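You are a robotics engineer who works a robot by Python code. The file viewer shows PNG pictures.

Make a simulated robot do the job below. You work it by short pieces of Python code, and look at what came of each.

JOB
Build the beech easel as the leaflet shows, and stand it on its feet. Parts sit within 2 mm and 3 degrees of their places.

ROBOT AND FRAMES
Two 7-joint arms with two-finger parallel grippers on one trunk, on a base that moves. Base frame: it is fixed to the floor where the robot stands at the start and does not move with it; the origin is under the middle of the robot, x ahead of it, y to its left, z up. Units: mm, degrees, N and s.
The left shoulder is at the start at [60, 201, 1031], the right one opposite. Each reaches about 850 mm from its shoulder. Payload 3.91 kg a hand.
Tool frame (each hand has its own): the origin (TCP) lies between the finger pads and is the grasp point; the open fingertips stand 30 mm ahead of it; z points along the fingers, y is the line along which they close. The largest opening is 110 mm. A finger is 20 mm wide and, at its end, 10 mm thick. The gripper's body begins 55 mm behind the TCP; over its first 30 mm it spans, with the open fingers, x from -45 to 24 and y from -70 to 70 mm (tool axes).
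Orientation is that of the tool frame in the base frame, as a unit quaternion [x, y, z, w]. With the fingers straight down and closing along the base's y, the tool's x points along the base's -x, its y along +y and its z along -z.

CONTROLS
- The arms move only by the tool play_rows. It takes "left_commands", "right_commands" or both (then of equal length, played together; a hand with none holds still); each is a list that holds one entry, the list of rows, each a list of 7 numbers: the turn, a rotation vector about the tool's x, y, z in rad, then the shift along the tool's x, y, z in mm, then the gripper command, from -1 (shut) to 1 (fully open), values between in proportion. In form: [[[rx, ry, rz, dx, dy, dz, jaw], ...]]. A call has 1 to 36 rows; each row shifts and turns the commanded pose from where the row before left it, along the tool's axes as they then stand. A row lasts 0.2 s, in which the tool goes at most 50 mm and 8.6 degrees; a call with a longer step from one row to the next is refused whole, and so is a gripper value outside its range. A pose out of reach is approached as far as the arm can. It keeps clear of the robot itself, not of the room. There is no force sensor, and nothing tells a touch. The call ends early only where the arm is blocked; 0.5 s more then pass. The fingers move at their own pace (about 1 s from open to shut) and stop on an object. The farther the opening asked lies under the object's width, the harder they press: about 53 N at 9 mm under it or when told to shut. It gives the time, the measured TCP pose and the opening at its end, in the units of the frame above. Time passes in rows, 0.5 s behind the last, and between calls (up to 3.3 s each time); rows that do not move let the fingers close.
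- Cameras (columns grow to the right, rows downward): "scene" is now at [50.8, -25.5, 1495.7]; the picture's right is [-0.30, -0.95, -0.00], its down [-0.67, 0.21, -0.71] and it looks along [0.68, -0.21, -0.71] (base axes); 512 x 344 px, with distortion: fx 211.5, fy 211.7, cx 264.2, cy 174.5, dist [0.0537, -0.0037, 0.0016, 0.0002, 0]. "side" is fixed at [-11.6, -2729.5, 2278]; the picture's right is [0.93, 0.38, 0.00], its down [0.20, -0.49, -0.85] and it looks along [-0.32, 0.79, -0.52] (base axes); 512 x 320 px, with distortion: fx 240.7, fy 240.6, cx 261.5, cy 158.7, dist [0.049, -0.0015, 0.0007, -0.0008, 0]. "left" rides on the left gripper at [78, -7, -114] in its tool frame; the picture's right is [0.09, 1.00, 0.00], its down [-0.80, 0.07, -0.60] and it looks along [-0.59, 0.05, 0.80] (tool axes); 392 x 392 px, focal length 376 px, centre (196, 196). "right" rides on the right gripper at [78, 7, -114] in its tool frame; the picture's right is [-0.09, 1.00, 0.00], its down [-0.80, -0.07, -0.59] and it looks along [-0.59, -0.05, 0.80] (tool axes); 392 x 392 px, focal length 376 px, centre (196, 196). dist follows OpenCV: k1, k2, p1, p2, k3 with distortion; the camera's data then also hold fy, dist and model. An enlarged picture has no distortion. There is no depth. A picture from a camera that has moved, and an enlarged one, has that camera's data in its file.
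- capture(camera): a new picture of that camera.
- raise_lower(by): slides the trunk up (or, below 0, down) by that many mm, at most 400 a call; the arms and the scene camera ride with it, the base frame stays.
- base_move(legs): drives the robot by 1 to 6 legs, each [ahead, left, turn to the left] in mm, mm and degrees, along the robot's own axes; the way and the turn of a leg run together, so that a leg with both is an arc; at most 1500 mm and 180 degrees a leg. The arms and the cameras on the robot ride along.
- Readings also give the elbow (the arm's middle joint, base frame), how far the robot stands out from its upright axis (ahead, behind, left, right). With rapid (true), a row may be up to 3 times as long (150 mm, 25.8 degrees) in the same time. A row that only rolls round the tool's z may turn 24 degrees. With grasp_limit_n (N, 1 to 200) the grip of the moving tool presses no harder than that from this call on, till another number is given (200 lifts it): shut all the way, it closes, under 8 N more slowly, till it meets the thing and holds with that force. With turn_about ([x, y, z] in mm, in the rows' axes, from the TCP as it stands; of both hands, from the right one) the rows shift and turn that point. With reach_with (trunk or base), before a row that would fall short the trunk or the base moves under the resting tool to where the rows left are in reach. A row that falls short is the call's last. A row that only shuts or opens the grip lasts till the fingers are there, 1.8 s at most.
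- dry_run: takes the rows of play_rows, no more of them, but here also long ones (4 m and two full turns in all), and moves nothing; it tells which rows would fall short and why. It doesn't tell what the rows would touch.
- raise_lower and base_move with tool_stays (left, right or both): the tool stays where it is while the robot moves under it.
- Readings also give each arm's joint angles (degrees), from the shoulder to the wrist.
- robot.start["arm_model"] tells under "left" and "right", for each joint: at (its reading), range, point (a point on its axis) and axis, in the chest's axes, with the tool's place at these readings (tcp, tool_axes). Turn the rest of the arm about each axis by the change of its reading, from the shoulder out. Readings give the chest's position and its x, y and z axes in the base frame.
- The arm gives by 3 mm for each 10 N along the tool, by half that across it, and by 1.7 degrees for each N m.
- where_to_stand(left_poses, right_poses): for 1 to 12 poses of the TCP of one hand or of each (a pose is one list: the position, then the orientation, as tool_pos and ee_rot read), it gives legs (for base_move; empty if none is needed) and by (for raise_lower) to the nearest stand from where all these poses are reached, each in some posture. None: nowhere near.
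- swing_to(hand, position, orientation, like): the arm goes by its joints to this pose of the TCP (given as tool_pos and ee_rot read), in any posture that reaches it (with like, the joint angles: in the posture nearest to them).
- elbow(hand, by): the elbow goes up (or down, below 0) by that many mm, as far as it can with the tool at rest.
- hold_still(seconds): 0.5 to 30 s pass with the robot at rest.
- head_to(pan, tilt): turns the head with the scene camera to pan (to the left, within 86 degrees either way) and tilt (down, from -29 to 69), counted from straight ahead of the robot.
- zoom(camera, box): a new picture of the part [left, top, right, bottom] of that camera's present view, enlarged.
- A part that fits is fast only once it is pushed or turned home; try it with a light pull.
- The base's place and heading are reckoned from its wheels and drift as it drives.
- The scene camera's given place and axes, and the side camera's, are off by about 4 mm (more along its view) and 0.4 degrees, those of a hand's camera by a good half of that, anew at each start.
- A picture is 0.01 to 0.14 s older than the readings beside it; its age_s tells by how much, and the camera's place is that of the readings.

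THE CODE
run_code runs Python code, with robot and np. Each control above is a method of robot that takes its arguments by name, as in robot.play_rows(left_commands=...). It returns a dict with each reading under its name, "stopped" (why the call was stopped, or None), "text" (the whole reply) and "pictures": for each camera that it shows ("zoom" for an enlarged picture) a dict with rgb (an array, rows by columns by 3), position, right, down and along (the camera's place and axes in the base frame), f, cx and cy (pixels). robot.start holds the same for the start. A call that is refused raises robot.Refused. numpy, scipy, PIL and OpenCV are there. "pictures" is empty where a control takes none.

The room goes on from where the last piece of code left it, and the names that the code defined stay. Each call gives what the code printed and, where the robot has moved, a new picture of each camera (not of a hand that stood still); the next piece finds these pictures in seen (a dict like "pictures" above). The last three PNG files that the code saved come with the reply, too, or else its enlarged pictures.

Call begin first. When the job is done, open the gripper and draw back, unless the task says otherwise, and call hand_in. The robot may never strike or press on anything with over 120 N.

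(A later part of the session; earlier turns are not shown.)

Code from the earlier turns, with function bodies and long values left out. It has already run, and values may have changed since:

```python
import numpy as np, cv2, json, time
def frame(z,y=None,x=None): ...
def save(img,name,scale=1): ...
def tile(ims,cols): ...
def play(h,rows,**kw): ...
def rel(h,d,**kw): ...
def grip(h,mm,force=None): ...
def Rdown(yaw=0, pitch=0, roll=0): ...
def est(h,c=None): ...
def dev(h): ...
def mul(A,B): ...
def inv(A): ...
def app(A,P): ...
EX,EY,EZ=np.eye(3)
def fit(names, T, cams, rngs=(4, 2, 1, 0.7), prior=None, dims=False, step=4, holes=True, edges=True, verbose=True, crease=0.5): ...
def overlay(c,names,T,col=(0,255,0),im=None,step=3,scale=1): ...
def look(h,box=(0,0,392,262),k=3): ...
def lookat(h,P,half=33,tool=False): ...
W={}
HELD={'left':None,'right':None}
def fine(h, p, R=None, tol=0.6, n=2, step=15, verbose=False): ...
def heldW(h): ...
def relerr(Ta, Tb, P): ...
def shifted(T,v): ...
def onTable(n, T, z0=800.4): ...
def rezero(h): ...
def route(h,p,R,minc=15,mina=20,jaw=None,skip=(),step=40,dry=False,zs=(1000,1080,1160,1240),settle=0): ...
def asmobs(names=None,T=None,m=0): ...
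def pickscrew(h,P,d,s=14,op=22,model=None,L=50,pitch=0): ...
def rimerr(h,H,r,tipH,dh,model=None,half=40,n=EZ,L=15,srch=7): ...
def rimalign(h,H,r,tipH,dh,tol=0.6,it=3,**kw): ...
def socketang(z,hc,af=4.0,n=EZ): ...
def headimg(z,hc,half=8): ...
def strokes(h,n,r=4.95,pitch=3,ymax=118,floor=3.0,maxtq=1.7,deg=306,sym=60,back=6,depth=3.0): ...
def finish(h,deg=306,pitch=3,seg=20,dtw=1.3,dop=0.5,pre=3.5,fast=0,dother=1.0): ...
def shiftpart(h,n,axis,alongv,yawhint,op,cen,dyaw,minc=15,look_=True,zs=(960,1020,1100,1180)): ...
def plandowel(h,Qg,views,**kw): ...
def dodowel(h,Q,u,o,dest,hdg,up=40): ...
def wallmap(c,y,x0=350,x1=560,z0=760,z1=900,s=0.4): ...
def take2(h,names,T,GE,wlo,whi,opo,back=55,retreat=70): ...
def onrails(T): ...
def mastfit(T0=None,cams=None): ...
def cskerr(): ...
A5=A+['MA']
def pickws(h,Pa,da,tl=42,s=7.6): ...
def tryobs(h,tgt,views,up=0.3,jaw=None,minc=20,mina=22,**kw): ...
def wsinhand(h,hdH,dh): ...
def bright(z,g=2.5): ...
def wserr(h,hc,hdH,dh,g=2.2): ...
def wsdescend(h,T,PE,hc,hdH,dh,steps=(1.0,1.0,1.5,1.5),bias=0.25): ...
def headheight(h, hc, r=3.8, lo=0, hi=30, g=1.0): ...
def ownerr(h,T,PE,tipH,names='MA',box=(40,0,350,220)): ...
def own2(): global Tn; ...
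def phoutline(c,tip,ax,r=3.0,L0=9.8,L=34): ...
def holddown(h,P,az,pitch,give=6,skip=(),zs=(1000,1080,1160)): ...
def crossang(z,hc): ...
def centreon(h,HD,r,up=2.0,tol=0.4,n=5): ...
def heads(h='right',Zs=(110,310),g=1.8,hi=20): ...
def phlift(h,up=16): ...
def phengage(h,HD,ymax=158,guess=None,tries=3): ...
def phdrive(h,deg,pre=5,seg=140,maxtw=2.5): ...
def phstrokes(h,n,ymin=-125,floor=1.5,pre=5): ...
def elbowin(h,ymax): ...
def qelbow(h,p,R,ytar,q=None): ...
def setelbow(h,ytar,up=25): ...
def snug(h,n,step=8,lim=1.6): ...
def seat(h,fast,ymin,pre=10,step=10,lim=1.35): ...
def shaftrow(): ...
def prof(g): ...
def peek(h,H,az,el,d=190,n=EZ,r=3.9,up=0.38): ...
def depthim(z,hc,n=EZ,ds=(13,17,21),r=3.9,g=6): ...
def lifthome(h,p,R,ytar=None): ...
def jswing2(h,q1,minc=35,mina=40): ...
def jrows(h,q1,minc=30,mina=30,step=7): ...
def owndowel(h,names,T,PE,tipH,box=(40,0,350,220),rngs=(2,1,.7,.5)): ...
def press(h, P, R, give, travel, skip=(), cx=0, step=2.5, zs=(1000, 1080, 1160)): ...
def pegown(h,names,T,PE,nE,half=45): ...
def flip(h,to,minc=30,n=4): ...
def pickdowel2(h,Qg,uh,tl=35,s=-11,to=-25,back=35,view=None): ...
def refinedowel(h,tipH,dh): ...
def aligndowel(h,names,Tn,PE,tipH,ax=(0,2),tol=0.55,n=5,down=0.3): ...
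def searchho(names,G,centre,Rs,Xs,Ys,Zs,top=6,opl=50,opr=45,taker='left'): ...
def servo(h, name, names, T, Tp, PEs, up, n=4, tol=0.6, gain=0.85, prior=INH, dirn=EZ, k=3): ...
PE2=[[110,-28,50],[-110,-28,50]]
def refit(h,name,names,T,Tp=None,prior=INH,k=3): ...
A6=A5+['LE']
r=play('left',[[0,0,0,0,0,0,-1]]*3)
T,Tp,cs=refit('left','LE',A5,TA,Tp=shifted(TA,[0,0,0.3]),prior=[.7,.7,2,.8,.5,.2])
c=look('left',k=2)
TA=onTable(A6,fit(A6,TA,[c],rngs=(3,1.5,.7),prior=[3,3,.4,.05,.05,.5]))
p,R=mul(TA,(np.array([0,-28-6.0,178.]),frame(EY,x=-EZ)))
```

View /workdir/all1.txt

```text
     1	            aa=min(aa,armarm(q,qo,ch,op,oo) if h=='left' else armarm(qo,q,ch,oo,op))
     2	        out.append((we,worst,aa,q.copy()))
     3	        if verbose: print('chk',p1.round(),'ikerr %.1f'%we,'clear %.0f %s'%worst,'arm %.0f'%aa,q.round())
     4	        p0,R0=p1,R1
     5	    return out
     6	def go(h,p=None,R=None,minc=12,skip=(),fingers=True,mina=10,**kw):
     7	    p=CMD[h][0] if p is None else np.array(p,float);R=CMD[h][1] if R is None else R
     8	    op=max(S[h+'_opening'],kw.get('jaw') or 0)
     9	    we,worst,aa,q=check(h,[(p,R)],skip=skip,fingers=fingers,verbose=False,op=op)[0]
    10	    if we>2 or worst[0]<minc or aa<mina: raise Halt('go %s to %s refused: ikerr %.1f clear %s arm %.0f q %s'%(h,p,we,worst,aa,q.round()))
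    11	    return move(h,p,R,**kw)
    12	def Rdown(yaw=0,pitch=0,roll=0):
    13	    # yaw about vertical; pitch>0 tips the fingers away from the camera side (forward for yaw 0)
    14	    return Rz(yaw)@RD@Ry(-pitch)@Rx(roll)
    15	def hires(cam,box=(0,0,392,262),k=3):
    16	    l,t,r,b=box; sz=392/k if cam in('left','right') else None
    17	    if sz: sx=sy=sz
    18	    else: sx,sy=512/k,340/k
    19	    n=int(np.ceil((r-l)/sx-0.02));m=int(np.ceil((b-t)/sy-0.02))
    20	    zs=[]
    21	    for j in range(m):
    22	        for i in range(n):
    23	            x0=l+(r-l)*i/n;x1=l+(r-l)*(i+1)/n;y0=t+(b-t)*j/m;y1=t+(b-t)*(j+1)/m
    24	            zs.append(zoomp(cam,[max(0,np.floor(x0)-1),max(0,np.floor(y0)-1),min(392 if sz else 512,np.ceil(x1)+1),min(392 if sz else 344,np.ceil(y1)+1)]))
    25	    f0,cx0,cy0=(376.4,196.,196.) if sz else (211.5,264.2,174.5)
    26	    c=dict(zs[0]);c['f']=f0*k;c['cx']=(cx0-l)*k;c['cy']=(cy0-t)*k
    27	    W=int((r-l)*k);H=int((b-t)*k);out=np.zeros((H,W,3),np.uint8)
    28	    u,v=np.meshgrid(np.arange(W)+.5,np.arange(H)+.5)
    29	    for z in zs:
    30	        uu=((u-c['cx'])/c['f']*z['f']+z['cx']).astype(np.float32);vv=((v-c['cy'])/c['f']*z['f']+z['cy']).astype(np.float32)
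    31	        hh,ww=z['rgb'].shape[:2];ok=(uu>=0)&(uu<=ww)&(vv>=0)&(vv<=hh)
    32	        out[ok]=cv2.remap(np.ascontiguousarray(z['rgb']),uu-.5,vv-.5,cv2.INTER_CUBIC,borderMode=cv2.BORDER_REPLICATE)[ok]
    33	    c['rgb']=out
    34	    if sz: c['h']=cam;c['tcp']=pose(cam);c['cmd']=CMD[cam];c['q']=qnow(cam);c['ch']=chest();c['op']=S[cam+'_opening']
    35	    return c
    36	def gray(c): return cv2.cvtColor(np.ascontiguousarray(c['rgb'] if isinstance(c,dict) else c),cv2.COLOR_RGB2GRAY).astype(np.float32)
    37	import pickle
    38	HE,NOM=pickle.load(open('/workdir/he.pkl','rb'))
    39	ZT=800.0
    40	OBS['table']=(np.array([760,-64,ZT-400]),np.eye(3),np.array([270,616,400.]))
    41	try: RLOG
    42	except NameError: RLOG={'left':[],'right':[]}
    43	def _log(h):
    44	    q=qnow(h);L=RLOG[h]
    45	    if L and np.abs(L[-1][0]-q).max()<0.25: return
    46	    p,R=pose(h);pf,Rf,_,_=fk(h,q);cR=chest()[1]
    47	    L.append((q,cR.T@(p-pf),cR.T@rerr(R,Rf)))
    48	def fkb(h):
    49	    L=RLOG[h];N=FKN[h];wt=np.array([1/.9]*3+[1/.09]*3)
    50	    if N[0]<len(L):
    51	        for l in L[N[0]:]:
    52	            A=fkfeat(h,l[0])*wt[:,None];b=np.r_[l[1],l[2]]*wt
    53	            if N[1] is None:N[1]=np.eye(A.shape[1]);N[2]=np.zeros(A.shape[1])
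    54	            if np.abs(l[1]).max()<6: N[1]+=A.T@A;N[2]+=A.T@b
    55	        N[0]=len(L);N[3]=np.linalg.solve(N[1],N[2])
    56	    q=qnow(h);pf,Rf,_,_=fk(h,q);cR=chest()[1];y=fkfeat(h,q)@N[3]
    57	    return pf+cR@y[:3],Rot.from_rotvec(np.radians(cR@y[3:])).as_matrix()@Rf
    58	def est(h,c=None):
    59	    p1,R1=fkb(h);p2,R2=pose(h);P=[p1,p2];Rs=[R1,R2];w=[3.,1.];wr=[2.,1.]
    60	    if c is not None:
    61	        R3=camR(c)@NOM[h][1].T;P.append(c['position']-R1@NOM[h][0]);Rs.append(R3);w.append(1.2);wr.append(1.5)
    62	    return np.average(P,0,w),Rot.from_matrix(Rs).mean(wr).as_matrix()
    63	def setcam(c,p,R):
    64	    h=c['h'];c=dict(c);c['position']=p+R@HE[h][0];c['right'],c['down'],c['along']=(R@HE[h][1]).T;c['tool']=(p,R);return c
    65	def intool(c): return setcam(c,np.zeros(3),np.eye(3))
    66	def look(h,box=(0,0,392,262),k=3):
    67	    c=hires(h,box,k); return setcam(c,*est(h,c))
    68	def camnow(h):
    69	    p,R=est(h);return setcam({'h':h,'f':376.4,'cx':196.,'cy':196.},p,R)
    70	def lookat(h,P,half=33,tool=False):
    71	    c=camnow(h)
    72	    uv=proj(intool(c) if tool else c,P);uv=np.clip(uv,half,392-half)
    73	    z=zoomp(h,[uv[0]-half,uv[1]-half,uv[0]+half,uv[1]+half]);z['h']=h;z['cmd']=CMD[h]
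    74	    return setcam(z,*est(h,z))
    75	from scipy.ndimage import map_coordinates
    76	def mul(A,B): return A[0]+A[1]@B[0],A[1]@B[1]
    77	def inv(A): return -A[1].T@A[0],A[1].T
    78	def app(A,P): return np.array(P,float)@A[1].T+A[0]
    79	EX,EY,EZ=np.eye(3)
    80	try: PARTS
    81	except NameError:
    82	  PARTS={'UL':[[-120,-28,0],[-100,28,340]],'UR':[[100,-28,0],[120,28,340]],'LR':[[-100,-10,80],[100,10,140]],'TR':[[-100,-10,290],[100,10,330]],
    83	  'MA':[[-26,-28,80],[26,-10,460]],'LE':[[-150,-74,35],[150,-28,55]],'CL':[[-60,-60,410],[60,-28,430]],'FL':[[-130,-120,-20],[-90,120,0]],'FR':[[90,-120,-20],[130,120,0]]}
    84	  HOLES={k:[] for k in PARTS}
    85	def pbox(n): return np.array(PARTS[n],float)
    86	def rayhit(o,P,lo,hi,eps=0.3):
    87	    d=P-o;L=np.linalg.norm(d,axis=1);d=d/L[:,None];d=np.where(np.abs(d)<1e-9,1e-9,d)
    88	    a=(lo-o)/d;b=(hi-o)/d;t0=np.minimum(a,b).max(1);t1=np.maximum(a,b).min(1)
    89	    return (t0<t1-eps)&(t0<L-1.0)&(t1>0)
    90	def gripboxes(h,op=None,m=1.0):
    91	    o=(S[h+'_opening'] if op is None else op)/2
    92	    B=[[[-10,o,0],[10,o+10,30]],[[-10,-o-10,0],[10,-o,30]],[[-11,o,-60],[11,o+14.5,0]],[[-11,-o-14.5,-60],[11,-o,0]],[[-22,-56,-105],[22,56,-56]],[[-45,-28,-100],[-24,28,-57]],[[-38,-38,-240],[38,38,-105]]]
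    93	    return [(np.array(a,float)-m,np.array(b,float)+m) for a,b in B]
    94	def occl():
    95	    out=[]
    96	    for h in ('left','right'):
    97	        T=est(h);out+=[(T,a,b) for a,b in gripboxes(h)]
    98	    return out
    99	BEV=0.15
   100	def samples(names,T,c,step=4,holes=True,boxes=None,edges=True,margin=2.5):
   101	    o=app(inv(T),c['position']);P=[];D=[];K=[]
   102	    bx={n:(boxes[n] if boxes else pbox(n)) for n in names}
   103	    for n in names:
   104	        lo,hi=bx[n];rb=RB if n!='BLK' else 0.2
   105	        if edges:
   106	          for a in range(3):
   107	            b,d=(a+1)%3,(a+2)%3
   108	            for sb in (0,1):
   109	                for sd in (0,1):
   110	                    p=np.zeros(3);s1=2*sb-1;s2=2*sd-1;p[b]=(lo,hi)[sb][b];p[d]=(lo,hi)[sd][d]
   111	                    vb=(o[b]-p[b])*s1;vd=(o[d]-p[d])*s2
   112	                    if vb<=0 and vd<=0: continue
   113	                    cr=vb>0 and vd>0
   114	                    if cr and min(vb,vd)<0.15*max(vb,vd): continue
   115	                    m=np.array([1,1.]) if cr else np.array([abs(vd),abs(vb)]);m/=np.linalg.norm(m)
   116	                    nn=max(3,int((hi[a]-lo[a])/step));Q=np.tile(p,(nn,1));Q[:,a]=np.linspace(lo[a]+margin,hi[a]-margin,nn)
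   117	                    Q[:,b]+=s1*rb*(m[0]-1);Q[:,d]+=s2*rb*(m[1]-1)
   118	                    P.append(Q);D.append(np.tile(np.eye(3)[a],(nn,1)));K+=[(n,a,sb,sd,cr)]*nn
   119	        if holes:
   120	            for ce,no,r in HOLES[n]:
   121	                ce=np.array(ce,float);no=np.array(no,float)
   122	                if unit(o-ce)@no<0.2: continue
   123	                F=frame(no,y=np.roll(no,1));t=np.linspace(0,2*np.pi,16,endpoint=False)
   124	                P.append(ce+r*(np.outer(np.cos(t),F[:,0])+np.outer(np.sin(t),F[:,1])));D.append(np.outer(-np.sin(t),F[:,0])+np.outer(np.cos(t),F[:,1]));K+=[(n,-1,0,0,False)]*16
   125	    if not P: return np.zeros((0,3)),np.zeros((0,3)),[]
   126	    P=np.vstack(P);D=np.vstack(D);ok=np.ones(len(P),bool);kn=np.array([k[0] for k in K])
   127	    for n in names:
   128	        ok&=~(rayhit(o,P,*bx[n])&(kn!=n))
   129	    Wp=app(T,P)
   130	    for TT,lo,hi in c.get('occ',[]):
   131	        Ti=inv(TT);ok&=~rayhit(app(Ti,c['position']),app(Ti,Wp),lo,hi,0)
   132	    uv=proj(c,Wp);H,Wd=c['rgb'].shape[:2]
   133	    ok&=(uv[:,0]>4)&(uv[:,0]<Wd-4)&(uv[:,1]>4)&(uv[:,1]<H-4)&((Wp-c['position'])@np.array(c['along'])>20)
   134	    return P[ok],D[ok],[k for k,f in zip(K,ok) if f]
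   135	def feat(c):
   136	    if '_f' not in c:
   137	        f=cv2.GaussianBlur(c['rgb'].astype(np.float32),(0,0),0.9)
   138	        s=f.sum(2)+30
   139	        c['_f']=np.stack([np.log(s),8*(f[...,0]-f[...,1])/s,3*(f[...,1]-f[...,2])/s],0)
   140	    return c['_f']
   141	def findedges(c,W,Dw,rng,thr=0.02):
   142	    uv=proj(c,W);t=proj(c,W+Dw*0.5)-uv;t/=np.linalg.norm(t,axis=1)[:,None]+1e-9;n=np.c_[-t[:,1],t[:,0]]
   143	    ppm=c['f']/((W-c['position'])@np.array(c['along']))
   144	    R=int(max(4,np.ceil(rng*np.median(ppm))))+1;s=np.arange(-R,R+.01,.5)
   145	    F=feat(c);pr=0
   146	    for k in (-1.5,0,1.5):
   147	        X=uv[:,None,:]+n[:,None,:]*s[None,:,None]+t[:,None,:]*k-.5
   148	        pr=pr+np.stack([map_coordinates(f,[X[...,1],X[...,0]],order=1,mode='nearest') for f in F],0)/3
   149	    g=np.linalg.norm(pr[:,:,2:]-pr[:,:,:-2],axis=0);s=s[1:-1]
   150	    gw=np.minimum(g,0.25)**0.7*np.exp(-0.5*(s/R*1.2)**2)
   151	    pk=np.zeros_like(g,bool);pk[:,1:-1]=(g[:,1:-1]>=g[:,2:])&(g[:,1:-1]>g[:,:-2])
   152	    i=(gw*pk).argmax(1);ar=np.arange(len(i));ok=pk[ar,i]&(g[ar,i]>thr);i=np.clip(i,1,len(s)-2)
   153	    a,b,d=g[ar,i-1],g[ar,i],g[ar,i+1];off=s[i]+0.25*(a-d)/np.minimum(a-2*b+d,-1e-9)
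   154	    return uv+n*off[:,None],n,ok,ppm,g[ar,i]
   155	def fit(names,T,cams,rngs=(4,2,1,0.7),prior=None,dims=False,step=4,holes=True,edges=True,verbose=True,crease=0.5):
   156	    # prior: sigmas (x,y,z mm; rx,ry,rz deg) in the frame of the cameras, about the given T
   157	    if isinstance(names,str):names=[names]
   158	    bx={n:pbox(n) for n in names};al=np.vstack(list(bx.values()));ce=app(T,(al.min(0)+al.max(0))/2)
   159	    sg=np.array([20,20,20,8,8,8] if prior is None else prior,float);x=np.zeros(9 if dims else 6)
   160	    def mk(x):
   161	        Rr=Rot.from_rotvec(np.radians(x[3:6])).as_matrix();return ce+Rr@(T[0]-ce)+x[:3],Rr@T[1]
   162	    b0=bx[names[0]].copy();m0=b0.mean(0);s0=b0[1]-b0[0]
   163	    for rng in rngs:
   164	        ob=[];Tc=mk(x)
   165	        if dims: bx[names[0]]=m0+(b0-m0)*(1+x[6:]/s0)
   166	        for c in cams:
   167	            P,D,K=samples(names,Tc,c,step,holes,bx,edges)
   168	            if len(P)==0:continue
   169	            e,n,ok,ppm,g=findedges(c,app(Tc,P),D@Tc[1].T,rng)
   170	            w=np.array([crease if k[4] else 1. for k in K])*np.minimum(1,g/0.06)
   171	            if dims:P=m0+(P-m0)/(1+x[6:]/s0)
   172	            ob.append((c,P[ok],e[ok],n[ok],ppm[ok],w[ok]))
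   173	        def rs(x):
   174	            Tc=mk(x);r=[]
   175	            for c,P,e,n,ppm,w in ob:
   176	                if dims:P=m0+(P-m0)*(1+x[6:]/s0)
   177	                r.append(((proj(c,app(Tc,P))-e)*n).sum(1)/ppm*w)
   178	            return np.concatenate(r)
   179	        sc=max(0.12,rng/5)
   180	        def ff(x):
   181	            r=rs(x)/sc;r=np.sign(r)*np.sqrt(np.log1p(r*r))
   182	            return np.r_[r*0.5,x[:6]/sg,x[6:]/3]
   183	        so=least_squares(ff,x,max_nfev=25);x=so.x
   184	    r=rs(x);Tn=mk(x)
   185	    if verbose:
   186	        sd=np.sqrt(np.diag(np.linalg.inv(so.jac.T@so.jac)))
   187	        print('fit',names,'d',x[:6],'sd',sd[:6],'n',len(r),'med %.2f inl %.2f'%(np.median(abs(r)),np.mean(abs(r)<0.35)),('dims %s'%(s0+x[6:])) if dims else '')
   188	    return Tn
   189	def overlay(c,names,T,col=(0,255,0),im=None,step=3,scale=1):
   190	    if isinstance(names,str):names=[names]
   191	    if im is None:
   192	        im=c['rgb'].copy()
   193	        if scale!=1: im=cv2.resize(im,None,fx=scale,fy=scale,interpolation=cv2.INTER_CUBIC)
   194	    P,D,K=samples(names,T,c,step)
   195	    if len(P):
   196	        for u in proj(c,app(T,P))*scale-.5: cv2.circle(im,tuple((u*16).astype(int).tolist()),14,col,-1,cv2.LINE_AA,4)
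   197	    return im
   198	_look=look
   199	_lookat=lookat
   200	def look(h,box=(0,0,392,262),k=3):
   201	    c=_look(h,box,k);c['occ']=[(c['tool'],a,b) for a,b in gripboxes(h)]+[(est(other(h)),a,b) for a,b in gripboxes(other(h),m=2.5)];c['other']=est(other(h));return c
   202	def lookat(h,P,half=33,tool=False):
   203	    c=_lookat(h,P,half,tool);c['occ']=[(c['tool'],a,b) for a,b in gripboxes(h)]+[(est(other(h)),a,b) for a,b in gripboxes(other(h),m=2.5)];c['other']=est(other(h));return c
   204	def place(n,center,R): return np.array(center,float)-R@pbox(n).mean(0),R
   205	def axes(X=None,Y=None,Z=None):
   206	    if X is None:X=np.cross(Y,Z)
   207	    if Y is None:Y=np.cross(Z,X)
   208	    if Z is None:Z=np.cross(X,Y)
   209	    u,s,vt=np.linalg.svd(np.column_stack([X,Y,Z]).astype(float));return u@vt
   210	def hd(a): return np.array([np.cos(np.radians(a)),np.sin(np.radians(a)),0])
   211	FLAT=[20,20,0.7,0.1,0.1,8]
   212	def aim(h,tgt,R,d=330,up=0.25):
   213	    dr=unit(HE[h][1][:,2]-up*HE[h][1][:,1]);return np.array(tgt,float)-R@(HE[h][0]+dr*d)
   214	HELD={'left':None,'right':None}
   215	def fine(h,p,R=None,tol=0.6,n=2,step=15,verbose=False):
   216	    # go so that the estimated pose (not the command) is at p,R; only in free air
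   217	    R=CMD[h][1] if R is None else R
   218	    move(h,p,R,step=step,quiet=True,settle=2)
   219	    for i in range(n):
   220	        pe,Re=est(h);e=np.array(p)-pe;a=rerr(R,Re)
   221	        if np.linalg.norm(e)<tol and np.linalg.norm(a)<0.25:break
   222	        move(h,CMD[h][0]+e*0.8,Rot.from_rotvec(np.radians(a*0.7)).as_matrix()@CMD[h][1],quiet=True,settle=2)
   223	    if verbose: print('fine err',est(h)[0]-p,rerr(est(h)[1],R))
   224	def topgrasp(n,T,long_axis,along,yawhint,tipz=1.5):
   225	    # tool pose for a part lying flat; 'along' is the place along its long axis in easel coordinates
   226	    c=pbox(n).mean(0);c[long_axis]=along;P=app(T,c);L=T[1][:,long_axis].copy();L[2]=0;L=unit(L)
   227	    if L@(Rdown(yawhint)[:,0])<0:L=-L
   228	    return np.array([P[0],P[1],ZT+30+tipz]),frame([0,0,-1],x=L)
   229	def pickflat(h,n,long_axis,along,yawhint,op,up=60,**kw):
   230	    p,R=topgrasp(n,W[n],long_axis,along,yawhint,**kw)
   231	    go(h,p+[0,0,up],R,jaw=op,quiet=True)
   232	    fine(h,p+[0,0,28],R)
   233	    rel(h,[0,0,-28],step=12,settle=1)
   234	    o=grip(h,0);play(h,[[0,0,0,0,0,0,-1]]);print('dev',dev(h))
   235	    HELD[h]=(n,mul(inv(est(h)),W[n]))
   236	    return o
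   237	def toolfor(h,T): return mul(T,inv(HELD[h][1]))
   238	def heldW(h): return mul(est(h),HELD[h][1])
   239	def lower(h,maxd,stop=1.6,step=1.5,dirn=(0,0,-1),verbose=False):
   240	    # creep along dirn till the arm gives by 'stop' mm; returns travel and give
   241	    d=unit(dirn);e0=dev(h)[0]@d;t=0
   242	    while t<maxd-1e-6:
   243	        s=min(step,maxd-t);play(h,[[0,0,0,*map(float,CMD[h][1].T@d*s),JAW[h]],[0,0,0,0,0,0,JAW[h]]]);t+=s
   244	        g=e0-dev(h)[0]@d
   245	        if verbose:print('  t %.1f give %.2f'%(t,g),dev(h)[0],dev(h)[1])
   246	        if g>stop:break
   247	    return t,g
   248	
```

View /workdir/all2.txt

```text
     1	def chestM(): 
     2	    p,R=chest();return p,R
     3	def resync(hs=('left','right')):
     4	    for h in hs: CMD[h]=est(h)
     5	def blank(): save(np.zeros((4,4,3)),'a.png')
     6	def postures(h,p,R,ch=None,n=30,op=110,skip=('table',),top=6):
     7	    rg=_AM[h]['range'];rs=np.random.RandomState(0);out=[]
     8	    for i in range(n):
     9	        q,e=ik(h,np.array(p,float),R,rs.uniform(rg[:,0]*0.7,rg[:,1]*0.7),ch,it=50)
    10	        if e<1:
    11	            m=np.minimum(q-rg[:,0],rg[:,1]-q).min();cl=clearance(h,q,ch,op,skip)
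    12	            out.append((min(m,35)+min(cl[0],60)/2,q,m,cl,fk(h,q,ch)[2][3]))
    13	    out.sort(key=lambda t:-t[0])
    14	    for o in out[:top]: print(o[1].round(),'margin %.0f'%o[2],'clear %.0f %s'%o[3],'elbow',o[4].round())
    15	    return [o[1] for o in out]
    16	def jcheck(h,q1,op=None,skip=(),n=20):
    17	    q0=qnow(h);op=S[h+'_opening'] if op is None else op;w=(1e9,'');aa=1e9;zmin=1e9
    18	    for t in np.linspace(0,1,n):
    19	        q=q0+(np.array(q1)-q0)*t;w=min(w,clearance(h,q,None,op,skip));zmin=min(zmin,fk(h,q)[0][2])
    20	        aa=min(aa,armarm(q,qnow('right')) if h=='left' else armarm(qnow('left'),q))
    21	    return w,aa,zmin
    22	def sswing(h,p,R,like,minc=35,mina=40):
    23	    q,e=ik(h,np.array(p,float),R,like);w,aa,zmin=jcheck(h,q);print('sswing',q.round(),'e %.1f'%e,w,'arm %.0f zmin %.0f'%(aa,zmin))
    24	    if e>1 or w[0]<minc or aa<mina: raise Halt('swing refused')
    25	    return swing(h,p,R,q)
    26	def retf(D):
    27	    # D maps present bench coordinates to corrected ones
    28	    TF['t']=app(D,TF['t']);TF['R']=D[1]@TF['R']
    29	    for h in CMD: CMD[h]=mul(D,CMD[h])
    30	def movecam(c,D):
    31	    c=dict(c);c['position']=app(D,c['position'])
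    32	    for k in ('right','down','along'):c[k]=D[1]@np.array(c[k])
    33	    if 'tool' in c:c['tool']=mul(D,c['tool'])
    34	    if 'other' in c:c['other']=mul(D,c['other'])
    35	    if 'occ' in c:c['occ']=[(mul(D,T),a,b) for T,a,b in c['occ']]
    36	    return c
    37	def rob(p=None,R=None):
    38	    b=baseT();Rb=Rz(b[2]);o=np.array([b[0],b[1],0])
    39	    if R is None: return o+Rb@np.array(p,float)
    40	    return o+Rb@np.array(p,float),Rb@R
    41	def boxpts(names,sp=40):
    42	    if isinstance(names,str):names=[names]
    43	    P=[]
    44	    for n in names:
    45	        lo,hi=pbox(n);P.append(_grid(*[np.linspace(lo[a],hi[a],max(2,int((hi[a]-lo[a])/sp)+1)) for a in range(3)]))
    46	    return np.vstack(P)
    47	def heldpts(h):
    48	    if HELD[h] is None or (isinstance(HELD[h][0],str) and HELD[h][0] not in PARTS): return np.zeros((0,3))
    49	    return app(HELD[h][1],boxpts(HELD[h][0]))
    50	def selfobs(ch=None):
    51	    cp,cR=ch if ch is not None else chest()
    52	    return {'platform':(cp+cR@np.array([15,0,-205.]),cR,np.array([185,297,52.])),'shoulders':(cp+cR@np.array([55,0,-50.]),cR,np.array([70,260,110.])),'neck':(cp+cR@np.array([0,0,200.]),cR,np.array([50,50,330.]))}
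    53	def circfit(c,P,n,r,rngs=(3,1.5,0.7,0.5),fixr=False):
    54	    # circle in the plane through P with normal n
    55	    F=frame(n,y=np.eye(3)[np.abs(n).argmin()]);t=np.linspace(0,2*np.pi,48,endpoint=False);cs=np.c_[np.cos(t),np.sin(t)];x=np.array([0,0,r],float);P=np.array(P,float)
    56	    for rng in rngs:
    57	        Q=P+(x[:2]+x[2]*cs)@F[:,:2].T;D=np.c_[-cs[:,1],cs[:,0]]@F[:,:2].T
    58	        ok0=np.ones(len(Q),bool)
    59	        for TT,lo,hi in c.get('occ',[]):
    60	            Ti=inv(TT);ok0&=~rayhit(app(Ti,c['position']),app(Ti,Q),lo,hi,0)
    61	        e,nn,ok,ppm,g=findedges(c,Q,D,rng);ok&=ok0
    62	        if ok.sum()<10: return P,r,0.
    63	        E=np.array([(onplane(c,u,P,n)-P)@F[:,:2] for u in e[ok]])
    64	        so=least_squares(lambda x:np.r_[np.linalg.norm(E-x[:2],axis=1)-x[2],(x[2]-r)*(20 if fixr else 0.1)],x,loss='cauchy',f_scale=max(0.1,rng/6));x=so.x
    65	    return P+F[:,:2]@x[:2],x[2],float((abs(so.fun[:-1])<0.25).sum()/48)
    66	def darkspot(c,P,n,r,half=12,s=0.2):
    67	    F=frame(n,y=np.eye(3)[np.abs(n).argmin()]);k=int((half+2*r)/s);o=np.array(P,float)-(F[:,0]+F[:,1])*k*s
    68	    g=np.log(gray(rectify([c],o,F[:,0],F[:,1],2*k+1,2*k+1,s))+10)
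    69	    m=int(1.6*r/s);yy,xx=np.mgrid[-m:m+1,-m:m+1];rr=np.hypot(xx,yy)*s;ker=(rr<r)/(rr<r).sum()-((rr>r*1.1)&(rr<r*1.6))/((rr>r*1.1)&(rr<r*1.6)).sum()
    70	    f=cv2.filter2D(g,-1,ker.astype(np.float32));yy,xx=np.mgrid[-k:k+1,-k:k+1];f[np.hypot(xx,yy)*s>half]=1
    71	    v,u=np.unravel_index(f.argmin(),f.shape);return o+F[:,0]*u*s+F[:,1]*v*s
    72	def findhole(c,P,n,r,half=8):
    73	    return circfit(c,darkspot(c,P,n,r,half),n,r,(1.2,0.7,0.5))
    74	def holeE(c,T,P,n,r,half=8):
    75	    Q,rr,q=findhole(c,app(T,P),T[1]@np.array(n,float),r,half);return app(inv(T),Q),round(rr,2),round(q,2)
    76	def gpose(T,P,z,x): return mul(T,(np.array(P,float),frame(z,x=x)))
    77	def along(h,d,**kw): return rel(h,CMD[h][1][:,2]*d,**kw)
    78	def take(h,names,T,G,op,back=45,release=True,opo=None,retreat=60):
    79	    # h takes the thing at pose T from the other hand, with its tool at G
    80	    o=other(h);p,R=G
    81	    go(h,p-R[:,2]*back,R,jaw=op,quiet=True)
    82	    fine(h,p-R[:,2]*back*0.75,R)
    83	    along(h,back*0.75,step=10,settle=1)
    84	    w=grip(h,0);play(h,[[0,0,0,0,0,0,-1]]);print('dev',dev(h),dev(o))
    85	    HELD[h]=(names,mul(inv(est(h)),mul(est(o),HELD[o][1])))
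    86	    if release:
    87	        grip(o,opo or op);HELD[o]=None;along(o,-retreat,step=20,quiet=True)
    88	    return w
    89	def drive2(x,y,h,via=None):
    90	    # shift first (to via), then turn, then shift
    91	    if via is not None: drive(via[0],via[1],baseT()[2])
    92	    return drive(x,y,h)
    93	def search(items,cams,span=25,ang=3,st=1.5,ast=0.5,cen=None):
    94	    # items: list of (names,T); returns the planar shift D that brings the models onto the pictures
    95	    data=[];allP=[]
    96	    for c in cams:
    97	        P=[];Dd=[]
    98	        for names,T in items:
    99	            if isinstance(names,str):names=[names]
   100	            p,d,k=samples(names,T,c,7,holes=False)
   101	            if len(p):P.append(app(T,p));Dd.append(d@T[1].T)
   102	        if not P:continue
   103	        P=np.vstack(P);Dd=np.vstack(Dd);allP.append(P)
   104	        uv=proj(c,P);t=proj(c,P+Dd*.5)-uv;t/=np.linalg.norm(t,axis=1)[:,None]+1e-9;n=np.c_[-t[:,1],t[:,0]]
   105	        ppm=np.median(c['f']/((P-c['position'])@np.array(c['along'])));sg=max(1,0.6*st*ppm)
   106	        F=np.stack([cv2.GaussianBlur(f,(0,0),sg) for f in feat(c)],-1)
   107	        data.append((c,P,n,np.gradient(F,axis=1)*sg,np.gradient(F,axis=0)*sg))
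   108	    cen=np.vstack(allP).mean(0) if cen is None else cen
   109	    g=np.arange(-span,span+.01,st);sh=np.array([[x,y,0] for x in g for y in g]);best=(-1,)
   110	    for a in np.arange(-ang,ang+.01,ast):
   111	        sc=0
   112	        for c,P,n,gx,gy in data:
   113	            Q=((P-cen)@Rz(a).T+cen)[None]+sh[:,None];uv=proj(c,Q.reshape(-1,3)).reshape(len(sh),-1,2).astype(int)
   114	            H,Wd=gx.shape[:2];u=np.clip(uv[...,0],0,Wd-1);v=np.clip(uv[...,1],0,H-1)
   115	            m=np.linalg.norm(gx[v,u]*n[None,:,0:1]+gy[v,u]*n[None,:,1:2],axis=2)
   116	            sc=sc+np.minimum(m,0.15).sum(1)
   117	        i=sc.argmax()
   118	        if sc[i]>best[0]:best=(sc[i],a,sh[i])
   119	    print('search',best[1],best[2]);R=Rz(best[1]);return cen-R@cen+best[2],R
   120	def reloc(cams,names=('BLK',),**kw):
   121	    D=search([(n,W[n]) for n in names],cams,**kw)
   122	    n=names[0];Tn=fit(n,mul(D,W[n]),cams,rngs=(2,1,0.8),prior=[5,5,.5,.05,.05,1],crease=1)
   123	    D=mul(W[n],inv(Tn));a=np.degrees(np.arctan2(D[1][1,0],D[1][0,0]));ce=app(Tn,pbox(n).mean(0));t=app(D,ce)-Rz(a)@ce;t[2]=0
   124	    D=(t,Rz(a));retf(D);print('reloc: turn %.2f'%a,'shift at landmark',app(D,ce)-ce,'base',baseT());return D
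   125	def locate(n,T,cams,span=12,ang=4,prior=FLAT,**kw):
   126	    D=search([(n,T)],cams,span,ang);return fit(n,mul(D,T),cams,rngs=(2,1,0.7),prior=prior,**kw)
   127	def putdown(h,T,op,up=40,back=80,R=None):
   128	    p,R=toolfor(h,T)
   129	    go(h,p+[0,0,up],R,step=25,quiet=True)
   130	    fine(h,p+[0,0,2.5],R)
   131	    t,g=lower(h,7,stop=1.2,step=1);print('touch after',t,'give %.1f'%g)
   132	    if g>1.5: rel(h,[0,0,g-1.0],quiet=True)
   133	    n=HELD[h][0];Tn=heldW(h)
   134	    grip(h,op);HELD[h]=None
   135	    along(h,-back,step=20,quiet=True)
   136	    return Tn
   137	DOWEL=[([(-15,2.9),(-13.8,3.95),(13.8,3.95),(15,2.9)],())]
   138	def basis(d):
   139	    d=unit(d);return frame(d,y=np.eye(3)[np.abs(d).argmin()])
   140	def revsamples(model,P,d,c,step=0.8,srange=None):
   141	    F=basis(d);t=np.linspace(0,2*np.pi,48,endpoint=False);Q=[];D=[]
   142	    for rings,op in model:
   143	        L=np.vstack([np.c_[r*np.cos(t),r*np.sin(t),np.full(48,s)] for s,r in rings]);uv=proj(c,P+L@F.T)
   144	        hl=cv2.convexHull(uv.astype(np.float32),returnPoints=False).ravel()
   145	        for i,j in zip(hl,np.roll(hl,-1)):
   146	            if i//48==j//48 and i//48 in op: continue
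   147	            ln=np.linalg.norm(L[j]-L[i]);n=max(1,int(ln/step))
   148	            for k in range(n):Q.append(L[i]+(L[j]-L[i])*(k+.5)/n);D.append((L[j]-L[i])/ln)
   149	    Q=np.array(Q);D=np.array(D);Wp=P+Q@F.T;ok=np.ones(len(Q),bool)
   150	    for TT,lo,hi in c.get('occ',[]):
   151	        Ti=inv(TT);ok&=~rayhit(app(Ti,c['position']),app(Ti,Wp),lo,hi,0)
   152	    if srange is not None: ok&=(Q[:,2]>=srange[0])&(Q[:,2]<=srange[1])
   153	    uv=proj(c,Wp);H,Wd=c['rgb'].shape[:2];ok&=(uv[:,0]>4)&(uv[:,0]<Wd-4)&(uv[:,1]>4)&(uv[:,1]<H-4)
   154	    return Q[ok],D[ok],F
   155	def fitrev(model,P,d,cams,rngs=(2.5,1.2,0.7,0.5),sp=(5,5,5),sa=5,Rp=None,sad=None,srange=None,verbose=True):
   156	    # prior: sp = sigmas of the shift along the columns of Rp; sa = sigma of the tilt; sad = (direction, sigma) holds the tilt towards that direction
   157	    P0=np.array(P,float);d0=unit(d);Rp=np.eye(3) if Rp is None else Rp;F0=basis(d0);x=np.zeros(5)
   158	    def mk(x): return P0+x[:3],Rot.from_rotvec(F0[:,:2]@np.radians(x[3:])).as_matrix()
   159	    for rng in rngs:
   160	        Pc,Rc=mk(x);ob=[]
   161	        for c in cams:
   162	            Q,D,F=revsamples(model,Pc,Rc@d0,c,srange=srange)
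   163	            if len(Q)==0:continue
   164	            e,n,ok,ppm,g=findedges(c,Pc+Q@F.T,D@F.T,rng)
   165	            ob.append((c,(Q@F.T@Rc)[ok],e[ok],n[ok],ppm[ok],np.minimum(1,g[ok]/0.05)))
   166	        def rs(x):
   167	            Pc,Rc=mk(x);return np.concatenate([((proj(c,Pc+Q@Rc.T)-e)*n).sum(1)/ppm*w for c,Q,e,n,ppm,w in ob])
   168	        sc=max(0.1,rng/5)
   169	        def ff(x):
   170	            r=rs(x)/sc;r=np.sign(r)*np.sqrt(np.log1p(r*r));ex=[] if sad is None else [np.degrees((mk(x)[1]@d0-d0)@sad[0])/sad[1]]
   171	            return np.r_[r*0.5,(Rp.T@x[:3])/np.array(sp,float),x[3:]/sa,ex]
   172	        so=least_squares(ff,x,max_nfev=25);x=so.x
   173	    r=rs(x);Pc,Rc=mk(x)
   174	    if verbose: print('fitrev d',x,'sd',np.sqrt(np.diag(np.linalg.inv(so.jac.T@so.jac))),'n',len(r),'med %.2f inl %.2f'%(np.median(abs(r)),np.mean(abs(r)<0.3)))
   175	    return Pc,Rc@d0
   176	def revoverlay(c,model,P,d,col=(0,255,0),im=None,srange=None):
   177	    im=c['rgb'].copy() if im is None else im;Q,D,F=revsamples(model,np.array(P,float),d,c,1.0,srange)
   178	    if len(Q):
   179	        for u in proj(c,P+Q@F.T)-.5: cv2.circle(im,tuple((u*16).astype(int).tolist()),12,col,-1,cv2.LINE_AA,4)
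   180	    return im
   181	def blob(c,P,half=26,s=0.2):
   182	    P=np.array(P,float);n=int(half/s);o=P-np.array([-1,-1,0])*n*s
   183	    im=rectify([c],o,[0,-1,0],[-1,0,0],2*n+1,2*n+1,s);f=cv2.GaussianBlur(im.astype(np.float32),(0,0),1)
   184	    r=(f[...,0]-f[...,1])/(f.sum(2)+20);val=im.sum(2)>0
   185	    m=cv2.morphologyEx((r>np.median(r[val])+0.02).astype(np.uint8),cv2.MORPH_OPEN,np.ones((5,5)))
   186	    k,lab,st,ce=cv2.connectedComponentsWithStats(m);best=None
   187	    for i in range(1,k):
   188	        a=st[i,4]*s*s;d=np.linalg.norm(ce[i]-n)*s
   189	        if 150<a<450 and (best is None or d<best[0]): best=(d,i,a)
   190	    if best is None: raise Halt('no dowel seen')
   191	    v,u=np.nonzero(lab==best[1]);Q=o+u[:,None]*s*np.array([0,-1,0])+v[:,None]*s*np.array([-1,0,0])
   192	    w,V=np.linalg.eigh(np.cov(Q[:,:2].T));return Q.mean(0),np.r_[V[:,1],0]
   193	ZD=804.6
   194	def seedowel(h,P,half=40):
   195	    z=lookat(h,[P[0],P[1],ZD],half);Q,d=blob(z,[P[0],P[1],ZD])
   196	    Q,d=fitrev(DOWEL,Q,d,[z],sp=(3,3,0.3),sad=(EZ,0.1));d[2]=0
   197	    return Q,unit(d),z
   198	DOWEL=[([(-15,2.75),(-13,3.9),(13,3.9),(15,2.75)],())]
   199	ZD=804.4
   200	def tiltgrasp(Q,u,tilt,s,side=1):
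   201	    # fingers lean so that they point along u and down; the low corner lies under Q+s*u. side=1: camera below, -1: camera above
   202	    u=unit([u[0],u[1],0]);t=np.radians(tilt);z=u*np.sin(t)-EZ*np.cos(t);x=(-u*np.cos(t)-EZ*np.sin(t))*side
   203	    R=frame(z,x=x);A=np.array(Q,float)+u*s;A[2]=ZT+0.4
   204	    return A-R@np.array([10*side,0,30.]),R
   205	def touchdown(h,p,R,back=0.2):
   206	    fine(h,p+[0,0,12],R)
   207	    rel(h,[0,0,-10.5],step=6,quiet=True,settle=1)
   208	    e0=dev(h)[0][2];t,g=lower(h,7,stop=1.7,step=1)
   209	    zt=est(h)[0][2];print('touch: travel',t,'give %.2f'%g,'z-plan %.2f'%(zt-p[2]))
   210	    if g>1.0: rel(h,[0,0,g-0.4+back],quiet=True,settle=1)
   211	    print('xy err',est(h)[0]-p)
   212	def observer(h,tgt,az,el,d=260,up=0.25):
   213	    R=Rdown(az,90-el-(36.4-np.degrees(np.arctan(up))));return aim(h,tgt,R,d,up),R
   214	def toolat(tipW,R,tipH): return np.array(tipW,float)-R@tipH,R
   215	def align(R,a,b):
   216	    # least turn of R so that tool vector a points along b
   217	    v=R@a;ax=np.cross(v,b);s=np.linalg.norm(ax)
   218	    return R if s<1e-9 else Rot.from_rotvec(ax/s*np.arctan2(s,v@b)).as_matrix()@R
   219	def push(h,dirn,maxtravel,maxgive,step=1.5,ref=None,verbose=True,tip=np.zeros(3)):
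   220	    # advance the command until the tip has gone maxtravel, or the arm gives by maxgive
   221	    d=unit(dirn);p0=app(est(h),tip);c0=CMD[h][0].copy();out=[];t=0
   222	    while True:
   223	        play(h,[[0,0,0,*map(float,CMD[h][1].T@d*step),JAW[h]],[0,0,0,0,0,0,JAW[h]]]);t+=step
   224	        v=app(est(h),tip)-p0;a=v@d;g=t-a;out.append((t,a,g,np.linalg.norm(v-a*d),np.linalg.norm(dev(h)[1])))
   225	        if a>=maxtravel or g>=maxgive:break
   226	    if verbose: print('cmd/went/give/side/ang:',' | '.join('%.1f %.1f %.1f %.1f %.1f'%o for o in out))
   227	    return a,g
   228	def relerr(Ta,Tb,P):
   229	    # how far point P (easel coordinates) of Ta lies from that of Tb, and the turn between them
   230	    return app(Ta,P)-app(Tb,P),rerr(Ta[1],Tb[1])
   231	def correct(h,Tnow,Tgoal,gain=1.0,step=8):
   232	    D=mul(Tgoal,inv(Tnow));p,R=mul(D,CMD[h])
   233	    move(h,p,R,step=step,quiet=True,settle=2)
   234	def shifted(T,v): return T[0]+np.array(v,float),T[1]
   235	def crop(c,im,P,half):
   236	
```

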